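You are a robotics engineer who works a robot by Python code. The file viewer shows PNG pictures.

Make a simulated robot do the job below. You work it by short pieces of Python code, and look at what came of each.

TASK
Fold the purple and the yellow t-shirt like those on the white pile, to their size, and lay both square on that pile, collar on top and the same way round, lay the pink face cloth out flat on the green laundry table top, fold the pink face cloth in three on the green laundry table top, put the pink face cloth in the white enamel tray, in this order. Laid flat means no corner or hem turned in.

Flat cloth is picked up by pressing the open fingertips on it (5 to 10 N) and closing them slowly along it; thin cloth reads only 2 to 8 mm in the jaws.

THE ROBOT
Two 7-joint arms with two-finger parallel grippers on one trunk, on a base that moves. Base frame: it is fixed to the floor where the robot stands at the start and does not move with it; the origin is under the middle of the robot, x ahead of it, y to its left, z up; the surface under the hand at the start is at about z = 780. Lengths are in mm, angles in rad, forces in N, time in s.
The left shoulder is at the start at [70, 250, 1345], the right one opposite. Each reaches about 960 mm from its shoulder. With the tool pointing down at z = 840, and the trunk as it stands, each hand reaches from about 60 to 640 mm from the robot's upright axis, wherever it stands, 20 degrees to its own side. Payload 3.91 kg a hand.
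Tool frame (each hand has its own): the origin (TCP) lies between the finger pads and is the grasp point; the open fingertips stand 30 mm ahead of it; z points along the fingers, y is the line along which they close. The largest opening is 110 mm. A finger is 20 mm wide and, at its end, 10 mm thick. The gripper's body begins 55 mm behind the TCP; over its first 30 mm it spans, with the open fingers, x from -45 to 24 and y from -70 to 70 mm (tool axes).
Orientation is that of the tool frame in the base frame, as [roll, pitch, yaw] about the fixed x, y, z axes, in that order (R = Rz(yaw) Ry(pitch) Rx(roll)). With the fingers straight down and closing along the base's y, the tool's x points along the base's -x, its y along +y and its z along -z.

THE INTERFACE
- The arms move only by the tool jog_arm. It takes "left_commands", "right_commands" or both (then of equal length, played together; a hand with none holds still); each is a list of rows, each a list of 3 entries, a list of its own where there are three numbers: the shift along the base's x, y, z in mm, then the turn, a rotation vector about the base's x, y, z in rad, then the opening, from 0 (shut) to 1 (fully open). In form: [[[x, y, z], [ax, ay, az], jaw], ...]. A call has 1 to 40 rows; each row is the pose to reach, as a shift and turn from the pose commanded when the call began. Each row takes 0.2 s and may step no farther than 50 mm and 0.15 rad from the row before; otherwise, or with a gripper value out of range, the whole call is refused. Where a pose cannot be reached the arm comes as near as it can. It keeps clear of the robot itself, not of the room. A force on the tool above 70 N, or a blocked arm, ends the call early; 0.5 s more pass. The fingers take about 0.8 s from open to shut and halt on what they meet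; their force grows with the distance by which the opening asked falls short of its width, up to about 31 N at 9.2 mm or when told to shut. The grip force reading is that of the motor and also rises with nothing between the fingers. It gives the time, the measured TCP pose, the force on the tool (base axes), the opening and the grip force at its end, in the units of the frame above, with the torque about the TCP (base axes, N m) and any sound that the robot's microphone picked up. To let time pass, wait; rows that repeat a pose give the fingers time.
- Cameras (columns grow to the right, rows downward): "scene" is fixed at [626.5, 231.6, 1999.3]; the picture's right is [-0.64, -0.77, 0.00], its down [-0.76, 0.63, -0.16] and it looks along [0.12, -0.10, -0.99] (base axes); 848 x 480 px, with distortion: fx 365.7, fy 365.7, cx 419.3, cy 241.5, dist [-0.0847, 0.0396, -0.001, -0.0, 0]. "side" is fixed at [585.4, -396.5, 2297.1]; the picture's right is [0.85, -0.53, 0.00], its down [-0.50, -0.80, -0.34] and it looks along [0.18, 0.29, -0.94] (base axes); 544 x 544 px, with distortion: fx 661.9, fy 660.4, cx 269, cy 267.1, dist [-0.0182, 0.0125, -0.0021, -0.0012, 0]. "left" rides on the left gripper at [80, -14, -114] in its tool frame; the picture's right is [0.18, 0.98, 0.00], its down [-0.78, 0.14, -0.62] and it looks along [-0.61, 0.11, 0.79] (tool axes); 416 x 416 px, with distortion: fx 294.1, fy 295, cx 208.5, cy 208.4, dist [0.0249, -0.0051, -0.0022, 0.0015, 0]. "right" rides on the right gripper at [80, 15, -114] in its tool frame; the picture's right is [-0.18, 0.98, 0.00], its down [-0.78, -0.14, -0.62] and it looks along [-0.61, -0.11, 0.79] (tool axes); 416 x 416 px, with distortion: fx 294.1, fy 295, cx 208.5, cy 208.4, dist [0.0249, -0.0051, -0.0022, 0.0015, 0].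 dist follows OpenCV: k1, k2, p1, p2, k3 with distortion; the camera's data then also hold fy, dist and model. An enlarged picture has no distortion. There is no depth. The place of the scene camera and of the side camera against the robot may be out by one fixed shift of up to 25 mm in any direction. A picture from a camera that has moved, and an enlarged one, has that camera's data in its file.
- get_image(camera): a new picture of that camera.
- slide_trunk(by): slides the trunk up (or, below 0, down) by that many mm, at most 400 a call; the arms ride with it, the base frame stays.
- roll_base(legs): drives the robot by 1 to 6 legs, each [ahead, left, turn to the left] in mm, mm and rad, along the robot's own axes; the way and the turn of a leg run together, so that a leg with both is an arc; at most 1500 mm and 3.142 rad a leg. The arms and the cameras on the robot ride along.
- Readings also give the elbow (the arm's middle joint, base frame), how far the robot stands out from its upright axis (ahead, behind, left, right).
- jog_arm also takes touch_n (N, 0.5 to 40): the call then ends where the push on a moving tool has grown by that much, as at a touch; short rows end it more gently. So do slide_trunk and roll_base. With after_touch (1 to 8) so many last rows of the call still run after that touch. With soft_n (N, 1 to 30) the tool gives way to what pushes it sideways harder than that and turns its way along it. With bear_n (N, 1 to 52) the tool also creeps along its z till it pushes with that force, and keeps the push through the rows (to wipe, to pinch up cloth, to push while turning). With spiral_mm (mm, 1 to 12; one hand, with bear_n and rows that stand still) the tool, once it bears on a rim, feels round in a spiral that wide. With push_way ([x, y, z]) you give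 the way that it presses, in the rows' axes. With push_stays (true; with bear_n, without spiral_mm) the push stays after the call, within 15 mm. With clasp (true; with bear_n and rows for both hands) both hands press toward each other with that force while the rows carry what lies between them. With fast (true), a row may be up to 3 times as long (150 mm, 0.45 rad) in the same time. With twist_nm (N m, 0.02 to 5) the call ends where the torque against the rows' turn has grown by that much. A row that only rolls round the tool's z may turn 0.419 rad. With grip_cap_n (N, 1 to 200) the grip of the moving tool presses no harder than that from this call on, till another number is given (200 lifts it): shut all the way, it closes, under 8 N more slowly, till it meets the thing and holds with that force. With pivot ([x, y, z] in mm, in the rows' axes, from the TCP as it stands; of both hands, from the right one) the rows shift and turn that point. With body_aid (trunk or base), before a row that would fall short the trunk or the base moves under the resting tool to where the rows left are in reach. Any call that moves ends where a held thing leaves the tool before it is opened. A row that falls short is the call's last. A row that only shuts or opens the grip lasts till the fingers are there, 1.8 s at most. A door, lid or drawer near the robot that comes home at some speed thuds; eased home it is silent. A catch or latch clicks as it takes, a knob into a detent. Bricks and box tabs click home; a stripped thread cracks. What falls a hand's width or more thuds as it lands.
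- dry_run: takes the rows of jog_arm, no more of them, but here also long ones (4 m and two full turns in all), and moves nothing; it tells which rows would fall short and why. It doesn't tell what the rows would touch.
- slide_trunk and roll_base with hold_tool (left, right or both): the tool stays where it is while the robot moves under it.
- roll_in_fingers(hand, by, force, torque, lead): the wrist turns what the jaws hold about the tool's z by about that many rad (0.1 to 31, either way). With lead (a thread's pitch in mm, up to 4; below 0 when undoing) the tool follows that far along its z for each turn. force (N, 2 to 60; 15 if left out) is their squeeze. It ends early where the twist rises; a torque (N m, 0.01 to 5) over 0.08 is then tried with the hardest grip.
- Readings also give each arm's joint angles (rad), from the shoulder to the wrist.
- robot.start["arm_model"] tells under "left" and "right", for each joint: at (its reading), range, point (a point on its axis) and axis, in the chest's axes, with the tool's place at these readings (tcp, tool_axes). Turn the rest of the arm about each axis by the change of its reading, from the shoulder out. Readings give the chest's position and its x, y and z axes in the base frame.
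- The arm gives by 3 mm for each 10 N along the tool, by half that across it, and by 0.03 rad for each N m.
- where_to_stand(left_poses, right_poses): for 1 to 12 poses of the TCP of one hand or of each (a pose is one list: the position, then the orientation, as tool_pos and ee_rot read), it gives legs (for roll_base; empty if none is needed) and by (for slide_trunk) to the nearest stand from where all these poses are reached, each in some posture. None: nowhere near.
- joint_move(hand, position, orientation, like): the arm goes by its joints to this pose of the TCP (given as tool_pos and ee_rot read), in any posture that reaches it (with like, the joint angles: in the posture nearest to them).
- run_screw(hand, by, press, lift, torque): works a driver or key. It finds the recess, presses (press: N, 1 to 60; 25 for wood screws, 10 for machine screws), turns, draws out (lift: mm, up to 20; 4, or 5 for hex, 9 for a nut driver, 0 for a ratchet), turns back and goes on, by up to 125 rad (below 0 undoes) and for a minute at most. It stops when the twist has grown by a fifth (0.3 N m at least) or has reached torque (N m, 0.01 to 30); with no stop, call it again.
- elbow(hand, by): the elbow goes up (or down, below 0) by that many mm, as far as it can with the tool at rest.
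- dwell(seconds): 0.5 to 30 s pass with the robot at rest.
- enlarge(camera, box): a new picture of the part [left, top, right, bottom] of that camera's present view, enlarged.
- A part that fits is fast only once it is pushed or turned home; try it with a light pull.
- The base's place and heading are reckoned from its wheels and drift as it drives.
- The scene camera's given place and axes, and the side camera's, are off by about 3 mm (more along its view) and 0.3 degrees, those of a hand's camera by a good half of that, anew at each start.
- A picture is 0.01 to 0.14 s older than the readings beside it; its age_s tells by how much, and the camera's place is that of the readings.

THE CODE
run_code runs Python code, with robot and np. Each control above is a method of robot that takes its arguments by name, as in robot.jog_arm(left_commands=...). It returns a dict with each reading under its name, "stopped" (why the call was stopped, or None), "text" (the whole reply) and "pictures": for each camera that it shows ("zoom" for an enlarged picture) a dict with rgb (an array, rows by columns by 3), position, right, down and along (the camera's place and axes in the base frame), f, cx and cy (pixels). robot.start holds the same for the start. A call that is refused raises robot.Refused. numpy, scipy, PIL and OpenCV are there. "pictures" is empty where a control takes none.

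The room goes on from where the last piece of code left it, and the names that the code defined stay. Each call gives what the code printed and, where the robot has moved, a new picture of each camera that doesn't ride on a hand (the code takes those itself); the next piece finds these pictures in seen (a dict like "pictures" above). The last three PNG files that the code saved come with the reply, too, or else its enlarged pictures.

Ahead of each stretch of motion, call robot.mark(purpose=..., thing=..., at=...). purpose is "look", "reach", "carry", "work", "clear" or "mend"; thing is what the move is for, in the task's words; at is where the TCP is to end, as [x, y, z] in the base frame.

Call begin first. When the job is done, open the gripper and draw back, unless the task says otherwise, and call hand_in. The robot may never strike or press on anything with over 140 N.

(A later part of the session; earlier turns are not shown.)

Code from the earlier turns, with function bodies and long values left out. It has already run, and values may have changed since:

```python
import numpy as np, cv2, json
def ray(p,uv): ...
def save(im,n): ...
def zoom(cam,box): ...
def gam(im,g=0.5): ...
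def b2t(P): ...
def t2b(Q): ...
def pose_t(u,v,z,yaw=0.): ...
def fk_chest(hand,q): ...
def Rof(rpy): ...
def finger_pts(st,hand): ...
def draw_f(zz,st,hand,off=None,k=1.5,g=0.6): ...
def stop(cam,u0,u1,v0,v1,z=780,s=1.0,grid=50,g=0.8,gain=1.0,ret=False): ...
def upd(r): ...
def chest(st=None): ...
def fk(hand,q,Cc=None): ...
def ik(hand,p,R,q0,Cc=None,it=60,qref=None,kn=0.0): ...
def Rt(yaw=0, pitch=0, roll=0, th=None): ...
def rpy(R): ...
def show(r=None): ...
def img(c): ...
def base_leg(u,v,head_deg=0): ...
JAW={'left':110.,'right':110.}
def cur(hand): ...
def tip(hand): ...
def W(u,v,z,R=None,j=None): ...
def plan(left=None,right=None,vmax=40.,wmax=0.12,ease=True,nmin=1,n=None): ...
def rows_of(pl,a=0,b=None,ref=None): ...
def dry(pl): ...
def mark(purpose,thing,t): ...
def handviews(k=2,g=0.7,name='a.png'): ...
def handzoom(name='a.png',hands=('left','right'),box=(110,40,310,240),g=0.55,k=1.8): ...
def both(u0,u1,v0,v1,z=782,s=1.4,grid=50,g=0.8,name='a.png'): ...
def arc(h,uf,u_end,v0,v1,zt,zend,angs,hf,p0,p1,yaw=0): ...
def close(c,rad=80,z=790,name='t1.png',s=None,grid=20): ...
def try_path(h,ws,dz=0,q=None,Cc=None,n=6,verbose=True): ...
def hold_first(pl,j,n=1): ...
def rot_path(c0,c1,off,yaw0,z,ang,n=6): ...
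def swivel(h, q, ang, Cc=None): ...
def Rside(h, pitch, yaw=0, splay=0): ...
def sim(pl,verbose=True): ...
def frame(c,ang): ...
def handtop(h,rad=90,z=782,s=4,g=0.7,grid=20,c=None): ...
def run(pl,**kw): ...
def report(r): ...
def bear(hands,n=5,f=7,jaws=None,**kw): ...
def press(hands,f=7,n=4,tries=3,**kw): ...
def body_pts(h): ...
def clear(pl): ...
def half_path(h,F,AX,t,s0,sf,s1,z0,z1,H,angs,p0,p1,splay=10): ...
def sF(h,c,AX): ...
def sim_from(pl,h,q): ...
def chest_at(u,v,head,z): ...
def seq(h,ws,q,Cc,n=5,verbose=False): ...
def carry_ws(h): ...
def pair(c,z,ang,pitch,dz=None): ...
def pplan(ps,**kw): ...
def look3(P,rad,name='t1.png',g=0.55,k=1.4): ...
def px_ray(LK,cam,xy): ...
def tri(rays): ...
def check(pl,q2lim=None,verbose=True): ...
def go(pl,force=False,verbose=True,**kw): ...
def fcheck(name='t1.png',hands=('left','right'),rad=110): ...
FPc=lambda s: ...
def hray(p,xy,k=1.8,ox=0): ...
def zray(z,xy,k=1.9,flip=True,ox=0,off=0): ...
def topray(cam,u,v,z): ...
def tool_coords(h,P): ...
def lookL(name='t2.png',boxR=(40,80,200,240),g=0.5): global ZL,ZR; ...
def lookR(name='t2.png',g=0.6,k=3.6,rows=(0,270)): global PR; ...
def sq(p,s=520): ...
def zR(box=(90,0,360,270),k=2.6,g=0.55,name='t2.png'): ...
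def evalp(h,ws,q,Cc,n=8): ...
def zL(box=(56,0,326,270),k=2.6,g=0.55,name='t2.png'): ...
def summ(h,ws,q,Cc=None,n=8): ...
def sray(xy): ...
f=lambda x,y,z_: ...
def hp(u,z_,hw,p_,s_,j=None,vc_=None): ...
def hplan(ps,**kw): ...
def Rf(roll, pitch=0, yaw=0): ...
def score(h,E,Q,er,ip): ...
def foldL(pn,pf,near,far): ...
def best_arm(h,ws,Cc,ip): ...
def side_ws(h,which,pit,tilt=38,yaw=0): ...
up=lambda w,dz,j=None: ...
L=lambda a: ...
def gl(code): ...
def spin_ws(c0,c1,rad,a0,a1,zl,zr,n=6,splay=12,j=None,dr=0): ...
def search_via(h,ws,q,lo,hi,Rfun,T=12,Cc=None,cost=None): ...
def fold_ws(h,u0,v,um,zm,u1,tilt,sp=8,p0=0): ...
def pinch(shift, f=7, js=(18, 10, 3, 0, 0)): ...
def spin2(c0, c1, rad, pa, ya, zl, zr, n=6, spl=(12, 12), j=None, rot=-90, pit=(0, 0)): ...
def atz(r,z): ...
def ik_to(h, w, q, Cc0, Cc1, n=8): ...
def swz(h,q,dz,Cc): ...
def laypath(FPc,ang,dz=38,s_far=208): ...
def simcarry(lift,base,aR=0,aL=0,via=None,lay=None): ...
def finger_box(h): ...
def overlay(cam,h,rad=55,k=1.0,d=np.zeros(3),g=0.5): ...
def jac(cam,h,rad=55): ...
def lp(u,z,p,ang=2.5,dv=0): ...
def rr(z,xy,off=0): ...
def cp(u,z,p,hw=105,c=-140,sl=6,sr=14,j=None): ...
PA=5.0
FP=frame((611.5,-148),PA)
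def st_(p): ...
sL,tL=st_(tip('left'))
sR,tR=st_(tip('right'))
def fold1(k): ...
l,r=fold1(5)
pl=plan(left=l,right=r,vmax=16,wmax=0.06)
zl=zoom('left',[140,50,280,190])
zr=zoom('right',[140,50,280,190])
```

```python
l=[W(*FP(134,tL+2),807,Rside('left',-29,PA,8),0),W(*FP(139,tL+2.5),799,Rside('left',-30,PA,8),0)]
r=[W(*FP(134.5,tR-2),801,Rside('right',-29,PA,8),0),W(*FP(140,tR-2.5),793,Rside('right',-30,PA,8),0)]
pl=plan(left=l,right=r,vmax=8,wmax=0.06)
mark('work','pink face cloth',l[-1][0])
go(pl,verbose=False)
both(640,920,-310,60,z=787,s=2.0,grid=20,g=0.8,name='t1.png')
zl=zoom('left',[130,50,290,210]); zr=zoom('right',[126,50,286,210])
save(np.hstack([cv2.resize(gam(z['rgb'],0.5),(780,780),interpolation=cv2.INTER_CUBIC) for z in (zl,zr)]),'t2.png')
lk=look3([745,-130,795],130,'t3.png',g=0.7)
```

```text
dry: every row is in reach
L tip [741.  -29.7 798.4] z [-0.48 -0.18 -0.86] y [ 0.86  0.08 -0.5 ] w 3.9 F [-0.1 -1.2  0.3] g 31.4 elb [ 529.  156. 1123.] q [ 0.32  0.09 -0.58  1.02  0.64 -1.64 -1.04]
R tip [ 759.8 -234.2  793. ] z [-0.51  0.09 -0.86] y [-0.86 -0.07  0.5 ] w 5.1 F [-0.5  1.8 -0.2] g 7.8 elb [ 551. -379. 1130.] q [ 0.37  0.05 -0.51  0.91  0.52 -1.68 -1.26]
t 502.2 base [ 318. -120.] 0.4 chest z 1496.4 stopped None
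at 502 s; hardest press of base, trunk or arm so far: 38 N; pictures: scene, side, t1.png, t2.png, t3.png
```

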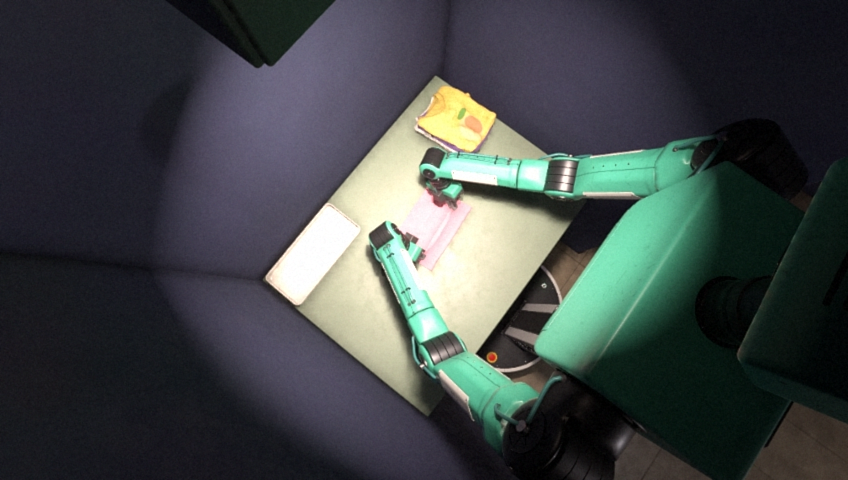

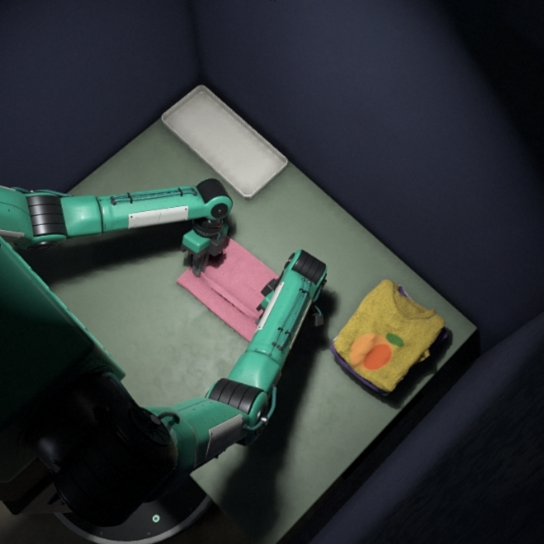

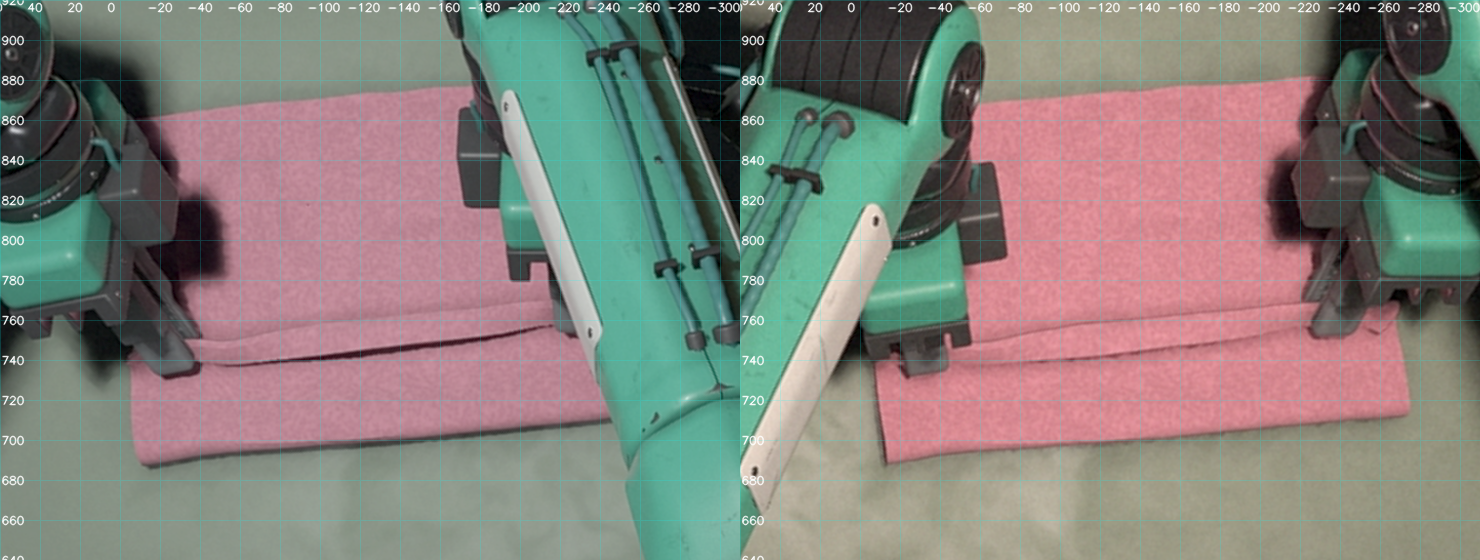

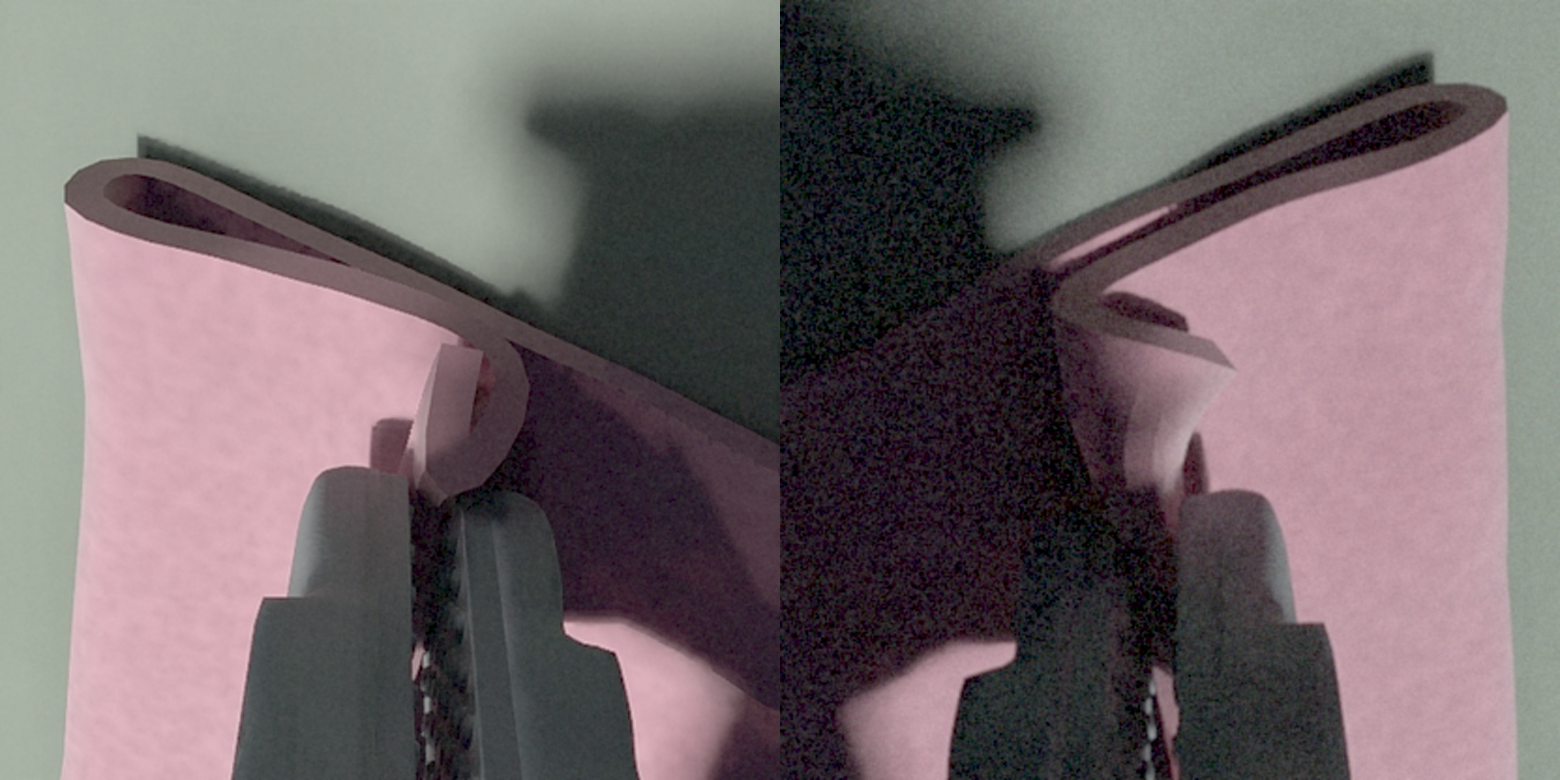

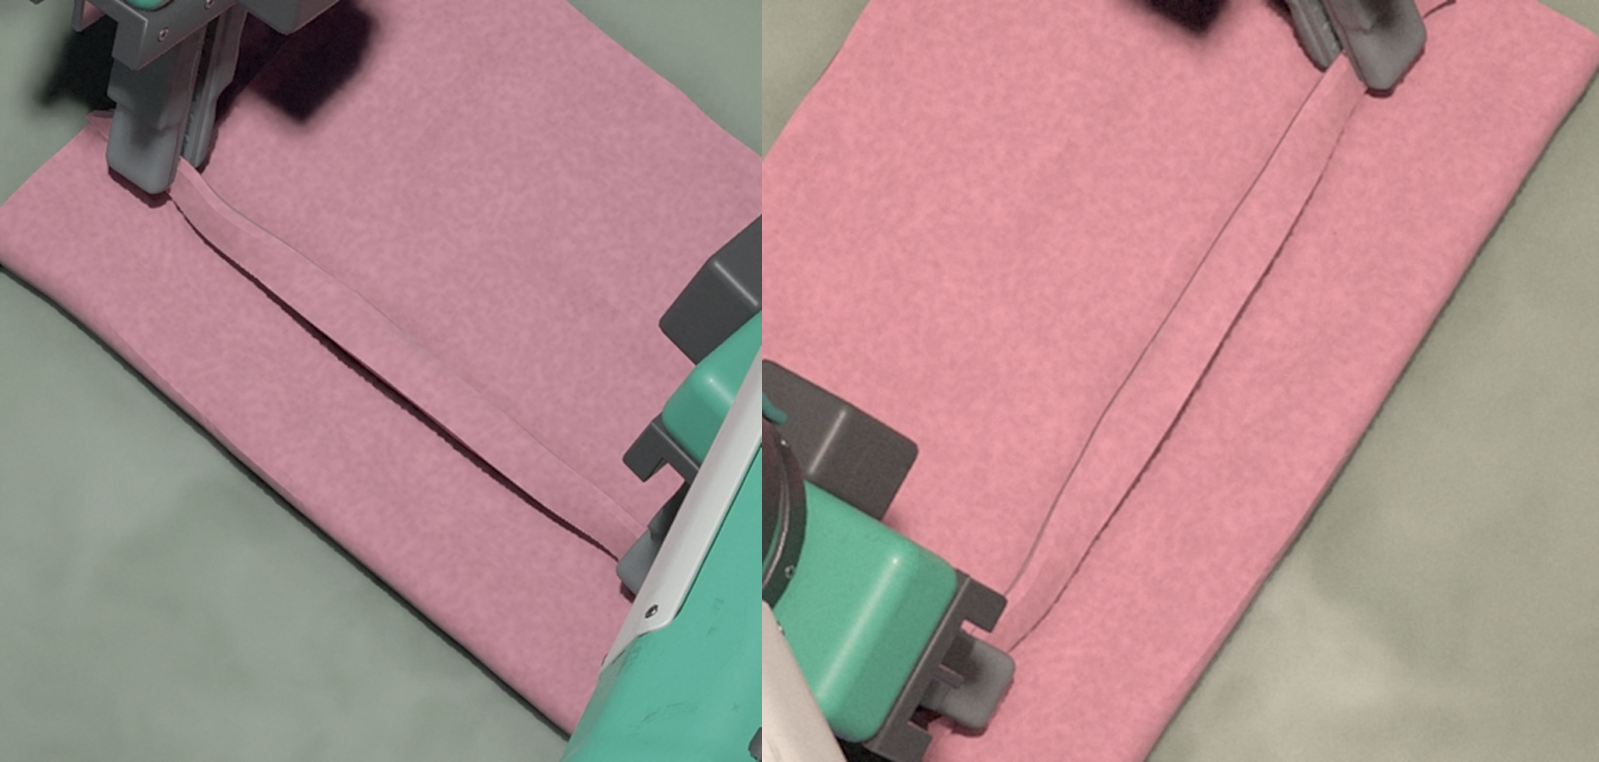

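```python
def rel1(h,t,z0):
    return [W(*FP(139,t),z0+15,Rside(h,-28,PA,8),12),W(*FP(141,t),z0+15.5,Rside(h,-22,PA,7),18),W(*FP(154,t),z0+14,Rside(h,-4,PA,4),42)]
l=rel1('left',tL+2,786); r=rel1('right',tR-2,780)
pl=plan(left=l,right=r,vmax=8,wmax=0.08)
print(pl['left'][2].round())
pl=hold_first(pl,0,0) if False else pl
# let the jaws lead: the first row only lifts 2 mm while they open
for h in pl:
    tcp,rr_,jj=pl[h]; p,R=cur(h)
    pl[h]=(np.r_[[p+[0,0,2]],tcp+np.outer(np.r_[2,1,np.zeros(len(tcp)-2)],[0,0,1])],np.r_[[R],rr_],np.r_[[12.],np.maximum(jj,12)])
mark('clear','pink face cloth',l[-1][0])
go(pl,verbose=False)
both(640,920,-310,60,z=787,s=2.0,grid=20,g=0.8,name='t1.png')
zl=zoom('left',[110,40,310,240]); zr=zoom('right',[106,40,306,240])
save(np.hstack([cv2.resize(gam(z['rgb'],0.5),(780,780),interpolation=cv2.INTER_CUBIC) for z in (zl,zr)]),'t2.png')
lk=look3([745,-130,795],130,'t3.png',g=0.7)
```

```text
[11. 16. 20. 25. 30. 35. 40. 42.]
 dry: every row is in reach
L tip [754.9 -29.1 800.1] z [-0.07 -0.08 -0.99] y [ 0.99  0.09 -0.08] w 42.1 F [-0.1 -0.3  0.2] g 0.0 elb [ 470.  189. 1109.] q [ 0.17  0.18 -0.68  1.35  0.35 -1.4  -0.89]
R tip [ 773.5 -233.   794. ] z [-0.08  0.07 -0.99] y [-0.99 -0.09  0.08] w 42.1 F [-0.3  0.5 -0.2] g 0.1 elb [ 472. -417. 1107.] q [ 0.16  0.14 -0.56  1.3   0.31 -1.41 -1.17]
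t 504.7 base [ 318. -120.] 0.4 chest z 1495.7 stopped None
at 505 s; hardest press of base, trunk or arm so far: 38 N; pictures: scene, side, t1.png, t2.png, t3.png
```

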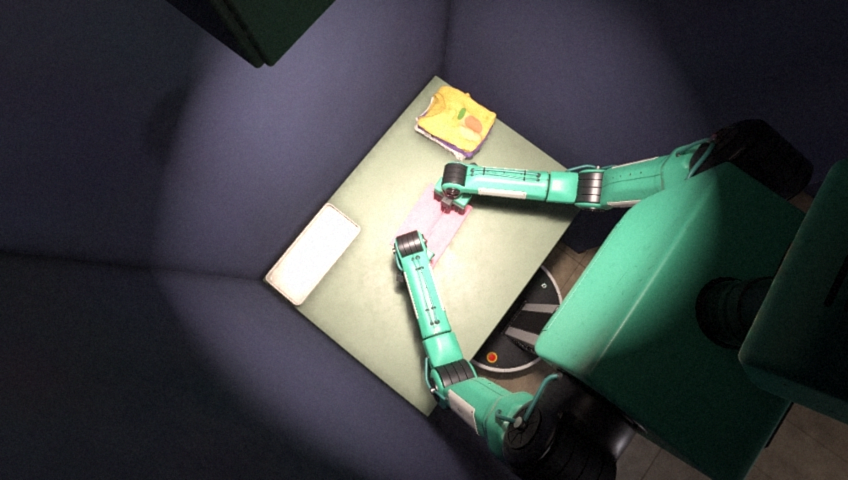

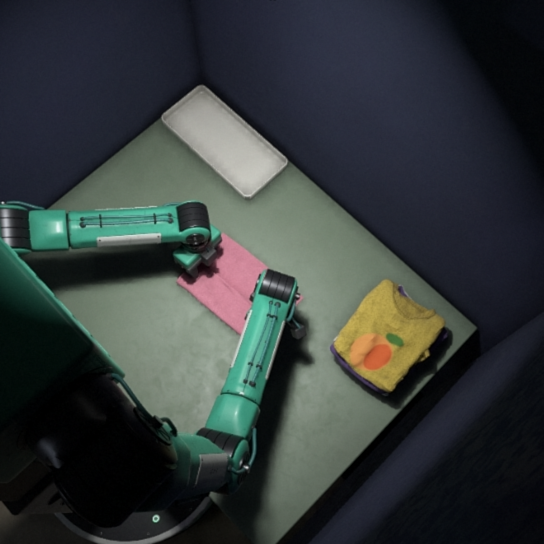

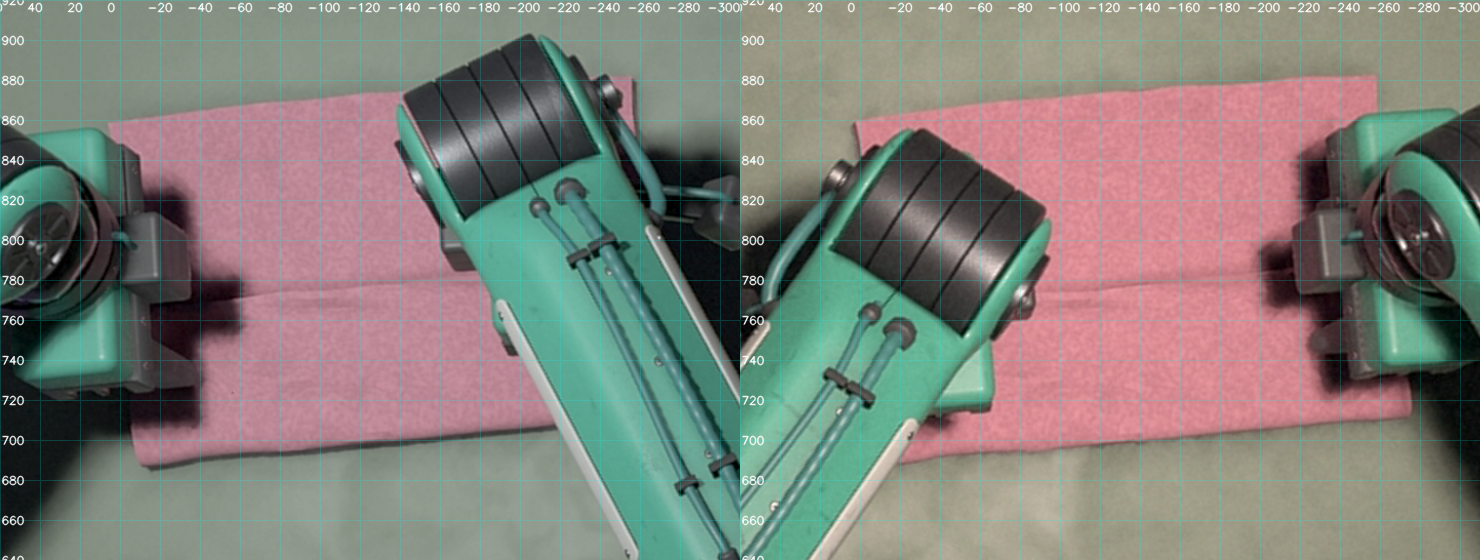

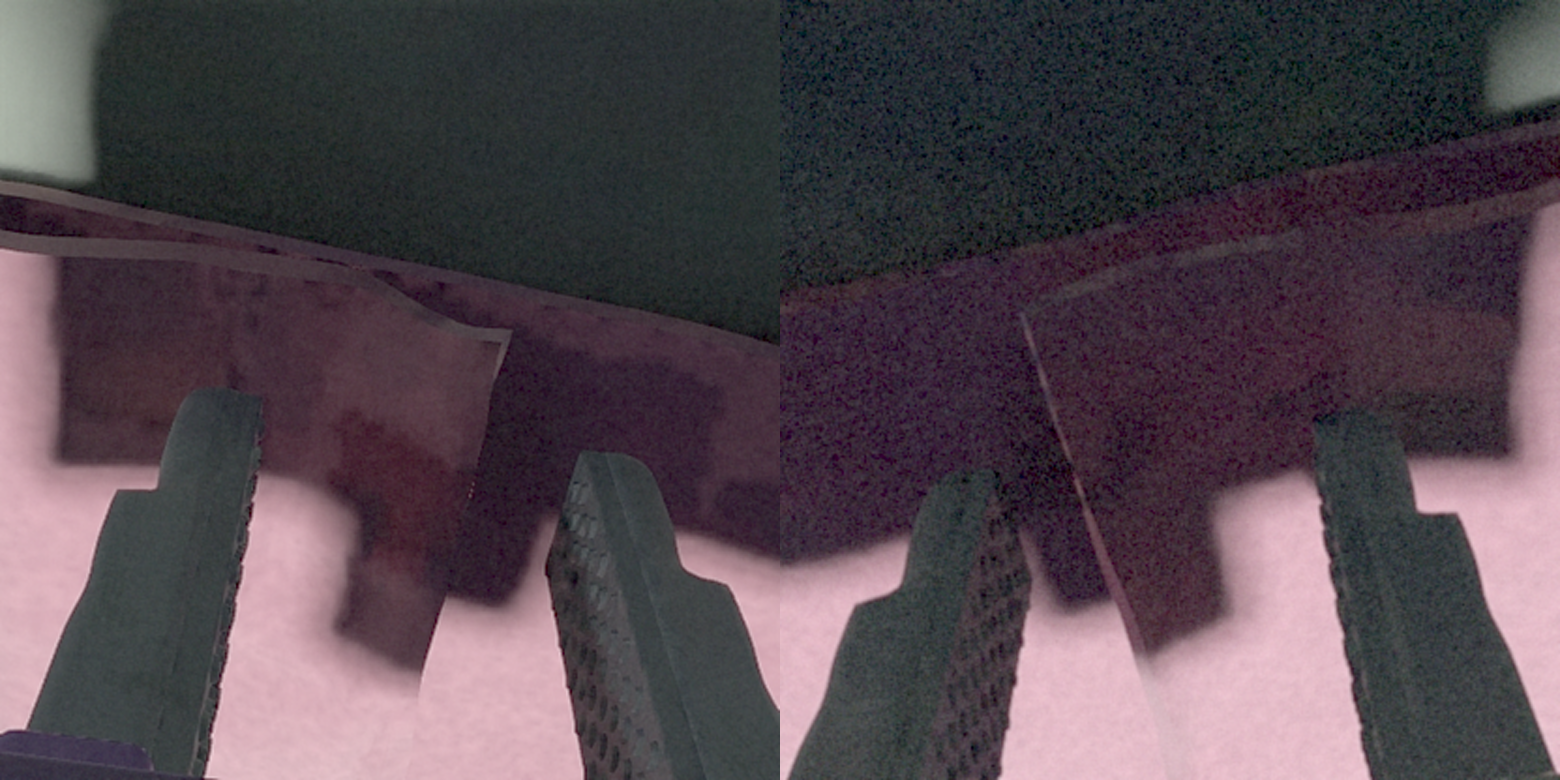

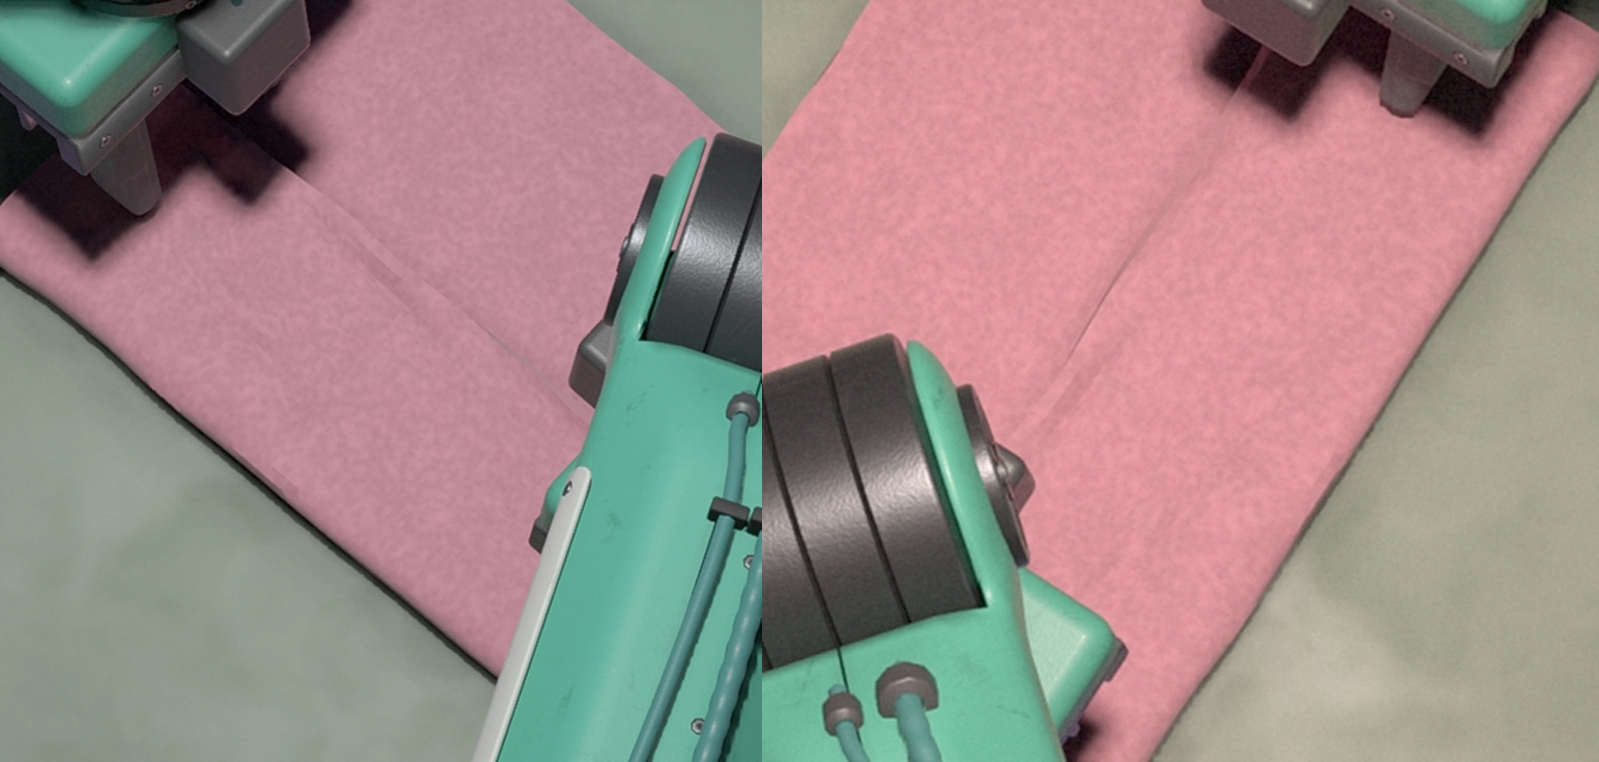

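```python
def reach2(h,t,z0,sp):
    return [W(*FP(168,t),z0+28,Rside(h,-2,PA,sp),42),W(*FP(235,t),z0+30,Rside(h,0,PA,sp),32),W(*FP(253,t),z0+11,Rside(h,0,PA,sp),31)]
l=reach2('left',105,786,3); r=reach2('right',-101,780,5)
pl=plan(left=l,right=r,vmax=24,wmax=0.08)
mark('reach','pink face cloth',l[-1][0])
go(pl,verbose=True)
both(640,920,-310,60,z=787,s=2.0,grid=20,g=0.8,name='t1.png')
save(np.hstack([handtop(h,60,783,6,0.5,10) for h in ('left','right')]),'t2.png')
```

```text
sim left n 6 err [0. 0.] elbow v 163.0 191.0 z 1110.0 wrist u< 851.0 v -16.0 -10.0 q2min 0.11 q4min 1.08 |q6| 1.29 1.41 qend [ 0.36  0.11 -0.67  1.08  0.36 -1.29 -0.97]
 sim right n 6 err [0. 0.] elbow v -420.0 -387.0 z 1107.0 wrist u< 871.0 v -252.0 -246.0 q2min 0.07 q4min 1.01 |q6| 1.27 1.41 qend [ 0.36  0.07 -0.53  1.01  0.33 -1.27 -1.26]
  arms min axis distance 221.0
  body left zmin 881.0 u< 928.0 v -74.0 83.0 []
  body right zmin 874.0 u< 945.0 v -345.0 -183.0 []
 dry: every row is in reach
L tip [854.8 -21.1 796.7] z [ 0.01 -0.05 -1.  ] y [1.   0.09 0.  ] w 33.1 F [-0.4 -0.5  0.5] g 0.1 elb [ 541.  165. 1128.] q [ 0.36  0.12 -0.67  1.09  0.36 -1.29 -0.96]
R tip [ 872.  -227.   790.6] z [-0.01  0.08 -1.  ] y [-1.   -0.09 -0.  ] w 33.1 F [-0.3  0.2  0.1] g 0.1 elb [ 549. -389. 1128.] q [ 0.36  0.08 -0.55  1.02  0.34 -1.27 -1.25]
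t 506.4 base [ 318. -120.] 0.4 chest z 1495.6 stopped None
at 506 s; hardest press of base, trunk or arm so far: 38 N; pictures: scene, side, t1.png, t2.png
```

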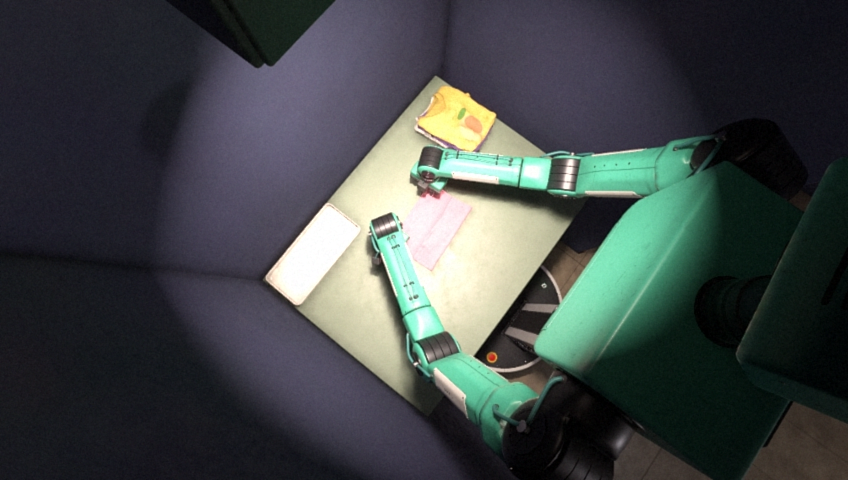

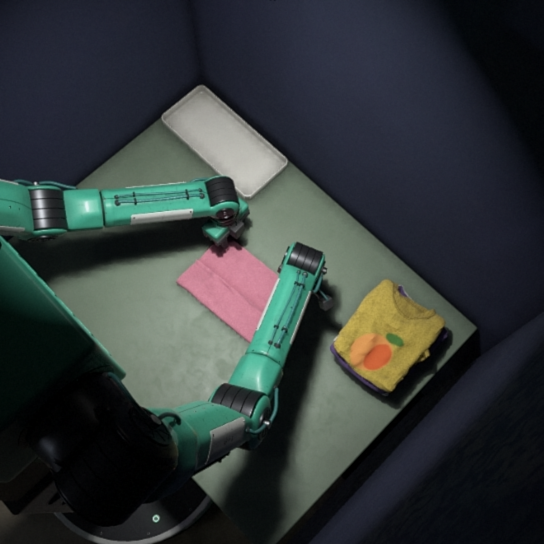

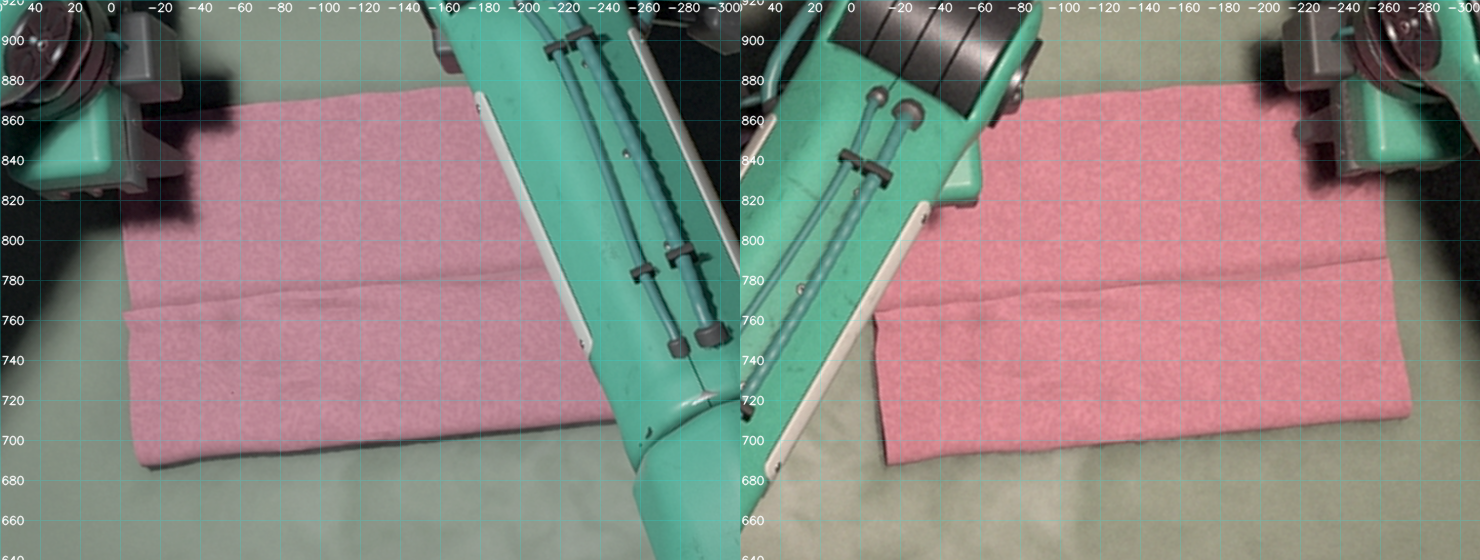

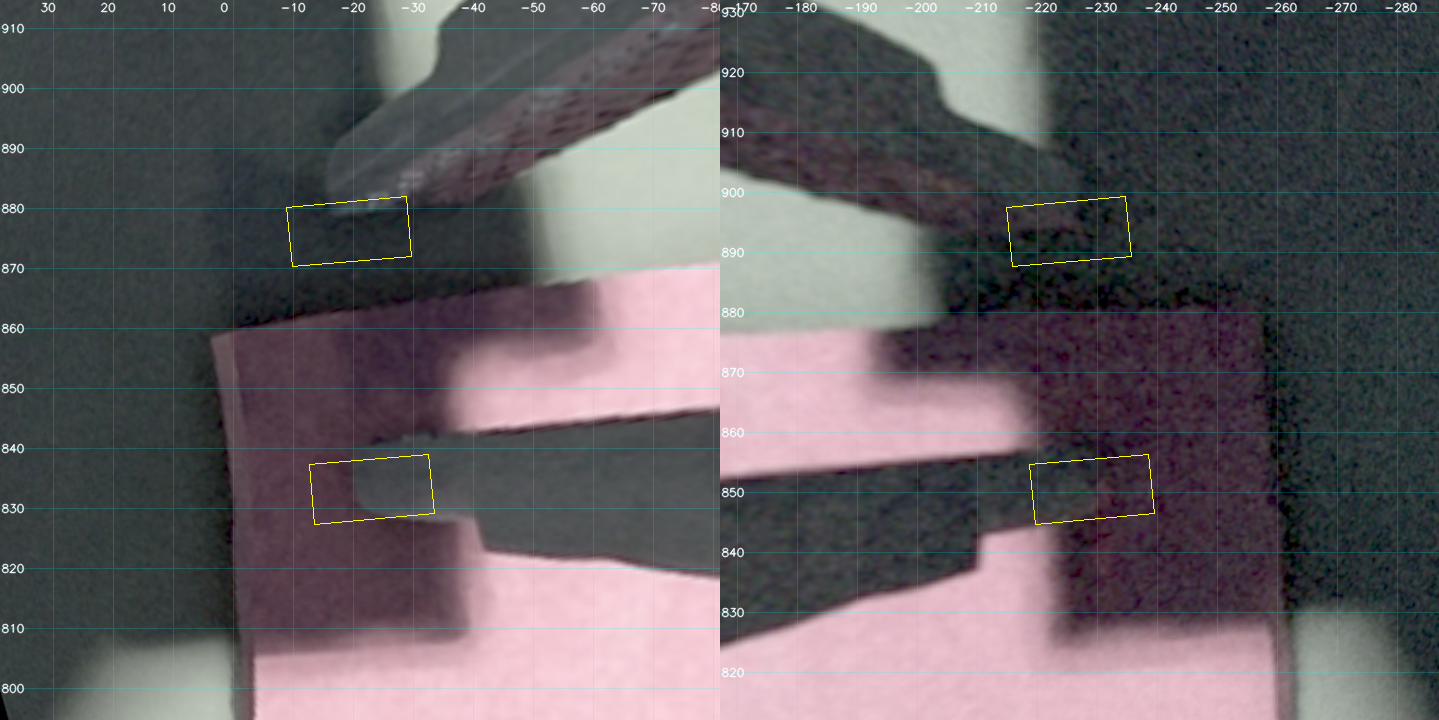

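```python
pl=plan(left=[W(*FP(253,105),789,None,33)],right=[W(*FP(253,-101),784,None,33)],vmax=8)
JAW['left']=JAW['right']=33.
for h in pl: pl[h]=(pl[h][0],pl[h][1],np.full(len(pl[h][2]),33.))
mark('reach','pink face cloth',np.r_[FP(253,105),786])
go(pl,verbose=False)
press(['left','right'],7); show()
a_=np.array([np.cos(np.radians(PA)),np.sin(np.radians(PA))])
pinch({'left':-14*a_,'right':-14*a_},7,js=(25,18,10,3,0,0)); show()
zl=zoom('left',[130,50,290,210]); zr=zoom('right',[126,50,286,210])
save(np.hstack([cv2.resize(gam(z['rgb'],0.5),(780,780),interpolation=cv2.INTER_CUBIC) for z in (zl,zr)]),'t2.png')
both(640,920,-310,60,z=787,s=2.0,grid=20,g=0.8,name='t1.png')
```

```text
dry: every row is in reach
L tip [854.1 -21.3 789.5] z [ 0.01 -0.05 -1.  ] y [1.   0.09 0.  ] w 33.1 F [ 0.  -0.3 -0.1] g 0.0 elb [ 543.  161. 1128.] q [ 0.36  0.11 -0.67  1.06  0.36 -1.27 -0.97]
R tip [ 872.4 -226.5  784.2] z [-0.01  0.08 -1.  ] y [-1.   -0.09 -0.  ] w 33.1 F [-0.1  0.5  0.1] g 0.0 elb [ 551. -386. 1129.] q [ 0.37  0.07 -0.55  0.99  0.34 -1.25 -1.25]
t 508.0 base [ 318. -120.] 0.4 chest z 1495.6 stopped None
L tip [854.1 -21.3 786.4] z [ 0.   -0.05 -1.  ] y [ 1.    0.09 -0.  ] w 33.4 F [-1.   1.4  8.3] g 0.1 elb [ 545.  159. 1129.] q [ 0.37  0.1  -0.68  1.04  0.36 -1.26 -0.97]
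R tip [ 872.4 -226.6  781.8] z [-0.01  0.08 -1.  ] y [-1.   -0.09 -0.  ] w 33.4 F [-1.  -1.   6.8] g 0.1 elb [ 553. -384. 1130.] q [ 0.38  0.06 -0.55  0.97  0.34 -1.24 -1.26]
t 509.0 base [ 318. -120.] 0.4 chest z 1496.0 stopped None
L tip [841.5 -23.1 786.5] z [ 0.01 -0.05 -1.  ] y [1.   0.09 0.01] w 4.6 F [ 1.3 -0.9  7.8] g 3.8 elb [ 533.  164. 1125.] q [ 0.34  0.12 -0.68  1.09  0.35 -1.26 -0.96]
R tip [ 859.6 -227.3  782. ] z [-0.    0.09 -1.  ] y [-1.   -0.09 -0.01] w 4.8 F [2.2 1.  6.9] g 6.0 elb [ 539. -391. 1125.] q [ 0.34  0.08 -0.55  1.03  0.33 -1.25 -1.25]
t 515.2 base [ 318. -120.] 0.4 chest z 1496.0 stopped None
at 515 s; hardest press of base, trunk or arm so far: 38 N; pictures: scene, side, t2.png, t1.png
```

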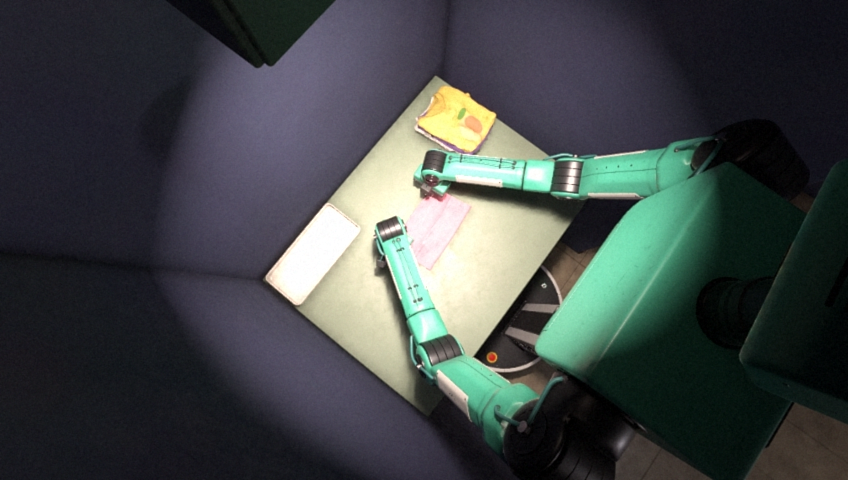

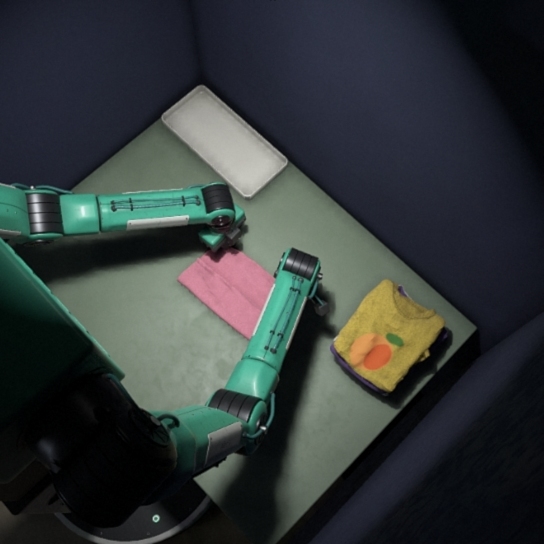

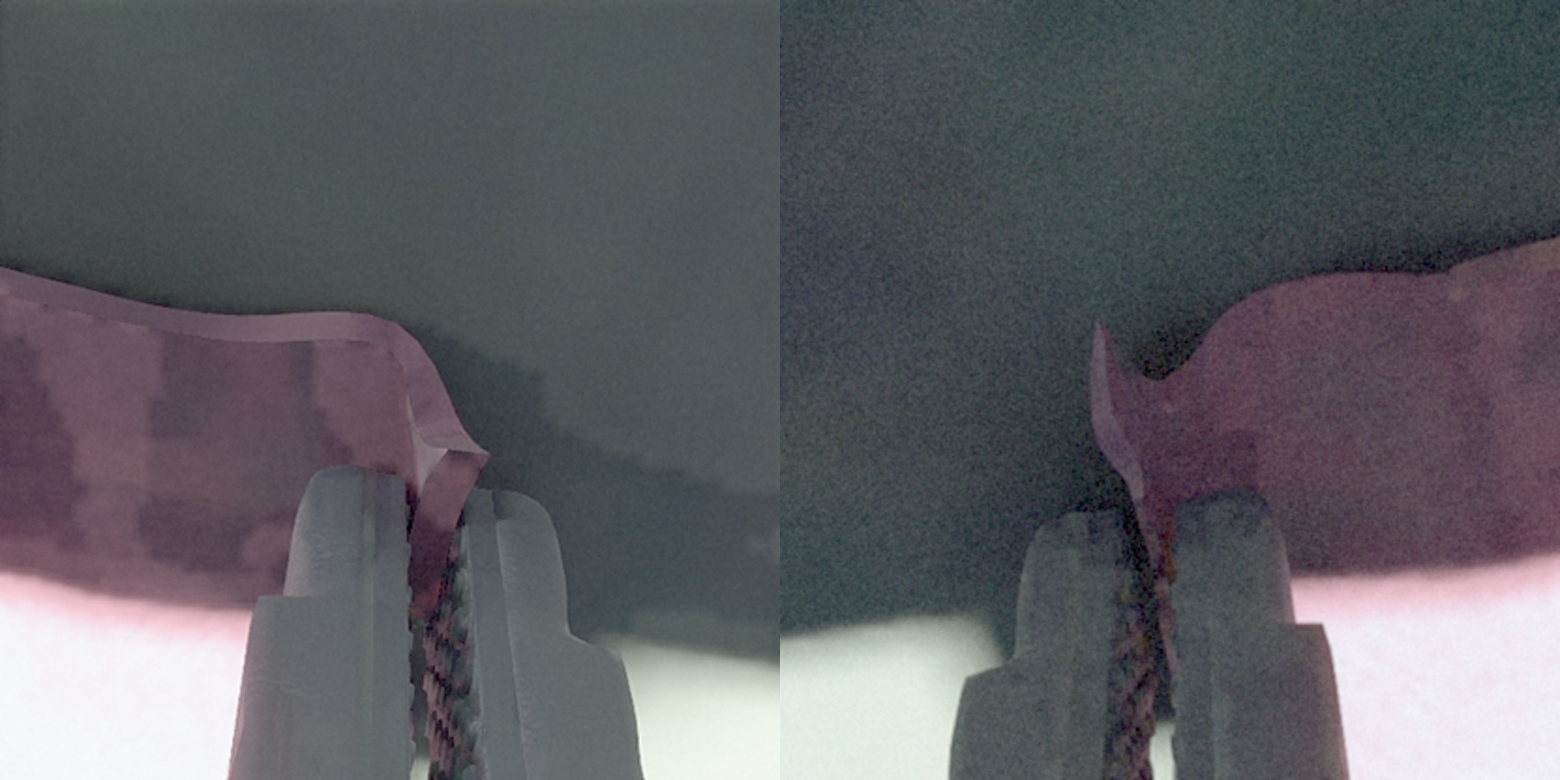

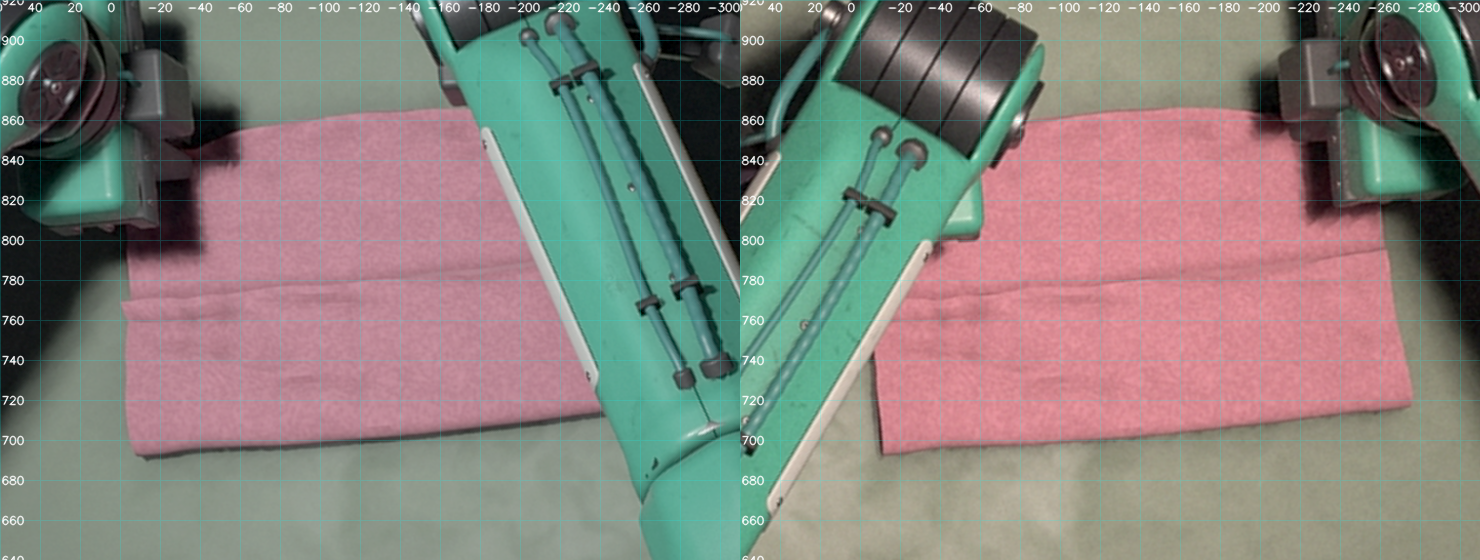

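```python
sL,tL=st_(tip('left')); sR,tR=st_(tip('right')); print(sL,tL,sR,tR)
K=[(235,22,3),(214,45,9),(182,54,17),(154,46,24),(137,32,28)]
l=[W(*FP(s,tL+min(2,i*0.6)),786+z,Rside('left',p,PA,3+i*0.8),0) for i,(s,z,p) in enumerate(K)]
r=[W(*FP(s,tR-min(2,i*0.6)),781+z,Rside('right',p,PA,5+i*0.6),0) for i,(s,z,p) in enumerate(K)]
pl=plan(left=l,right=r,vmax=16,wmax=0.06)
mark('work','pink face cloth',l[-1][0])
go(pl,verbose=True)
both(640,920,-310,60,z=789,s=2.0,grid=20,g=0.8,name='t1.png')
zl=zoom('left',[130,30,310,210]); zr=zoom('right',[106,30,286,210])
save(np.hstack([cv2.resize(gam(z['rgb'],0.5),(780,780),interpolation=cv2.INTER_CUBIC) for z in (zl,zr)]),'t2.png')
lk=look3([755,-130,795],130,'t3.png',g=0.7)
```

```text
239.9711649961764 104.40772836914799 240.21231106495767 -100.66690333004604
 sim left n 12 err [0. 0.] elbow v 167.0 229.0 z 1108.0 wrist u< 834.0 v -16.0 -12.0 q2min 0.12 q4min 1.12 |q6| 0.97 1.3 qend [-0.08  0.29 -0.77  1.62 -0.19 -0.97 -0.61]
 sim right n 12 err [0.01 0.  ] elbow v -466.0 -394.0 z 1106.0 wrist u< 854.0 v -275.0 -246.0 q2min 0.09 q4min 1.06 |q6| 0.86 1.28 qend [-0.14  0.27 -0.56  1.61  0.01 -0.86 -1.05]
  arms min axis distance 219.0
  body left zmin 857.0 u< 913.0 v -75.0 81.0 []
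  body right zmin 852.0 u< 930.0 v -362.0 -184.0 []
 dry: every row is in reach
L tip [737.4 -29.8 815. ] z [ 0.47 -0.07 -0.88] y [0.88 0.08 0.46] w 2.8 F [ 0.1 -1.4 -0.1] g 31.0 elb [ 372.  229. 1109.] q [-0.08  0.29 -0.77  1.61 -0.19 -0.96 -0.61]
R tip [ 755.1 -238.4  809.7] z [ 0.45  0.17 -0.88] y [-0.88 -0.07 -0.47] w 2.3 F [-0.   1.4  0.4] g 30.7 elb [ 354. -466. 1109.] q [-0.14  0.27 -0.56  1.6   0.02 -0.84 -1.05]
t 518.2 base [ 318. -120.] 0.4 chest z 1496.4 stopped None
at 518 s; hardest press of base, trunk or arm so far: 38 N; pictures: scene, side, t1.png, t2.png, t3.png
```

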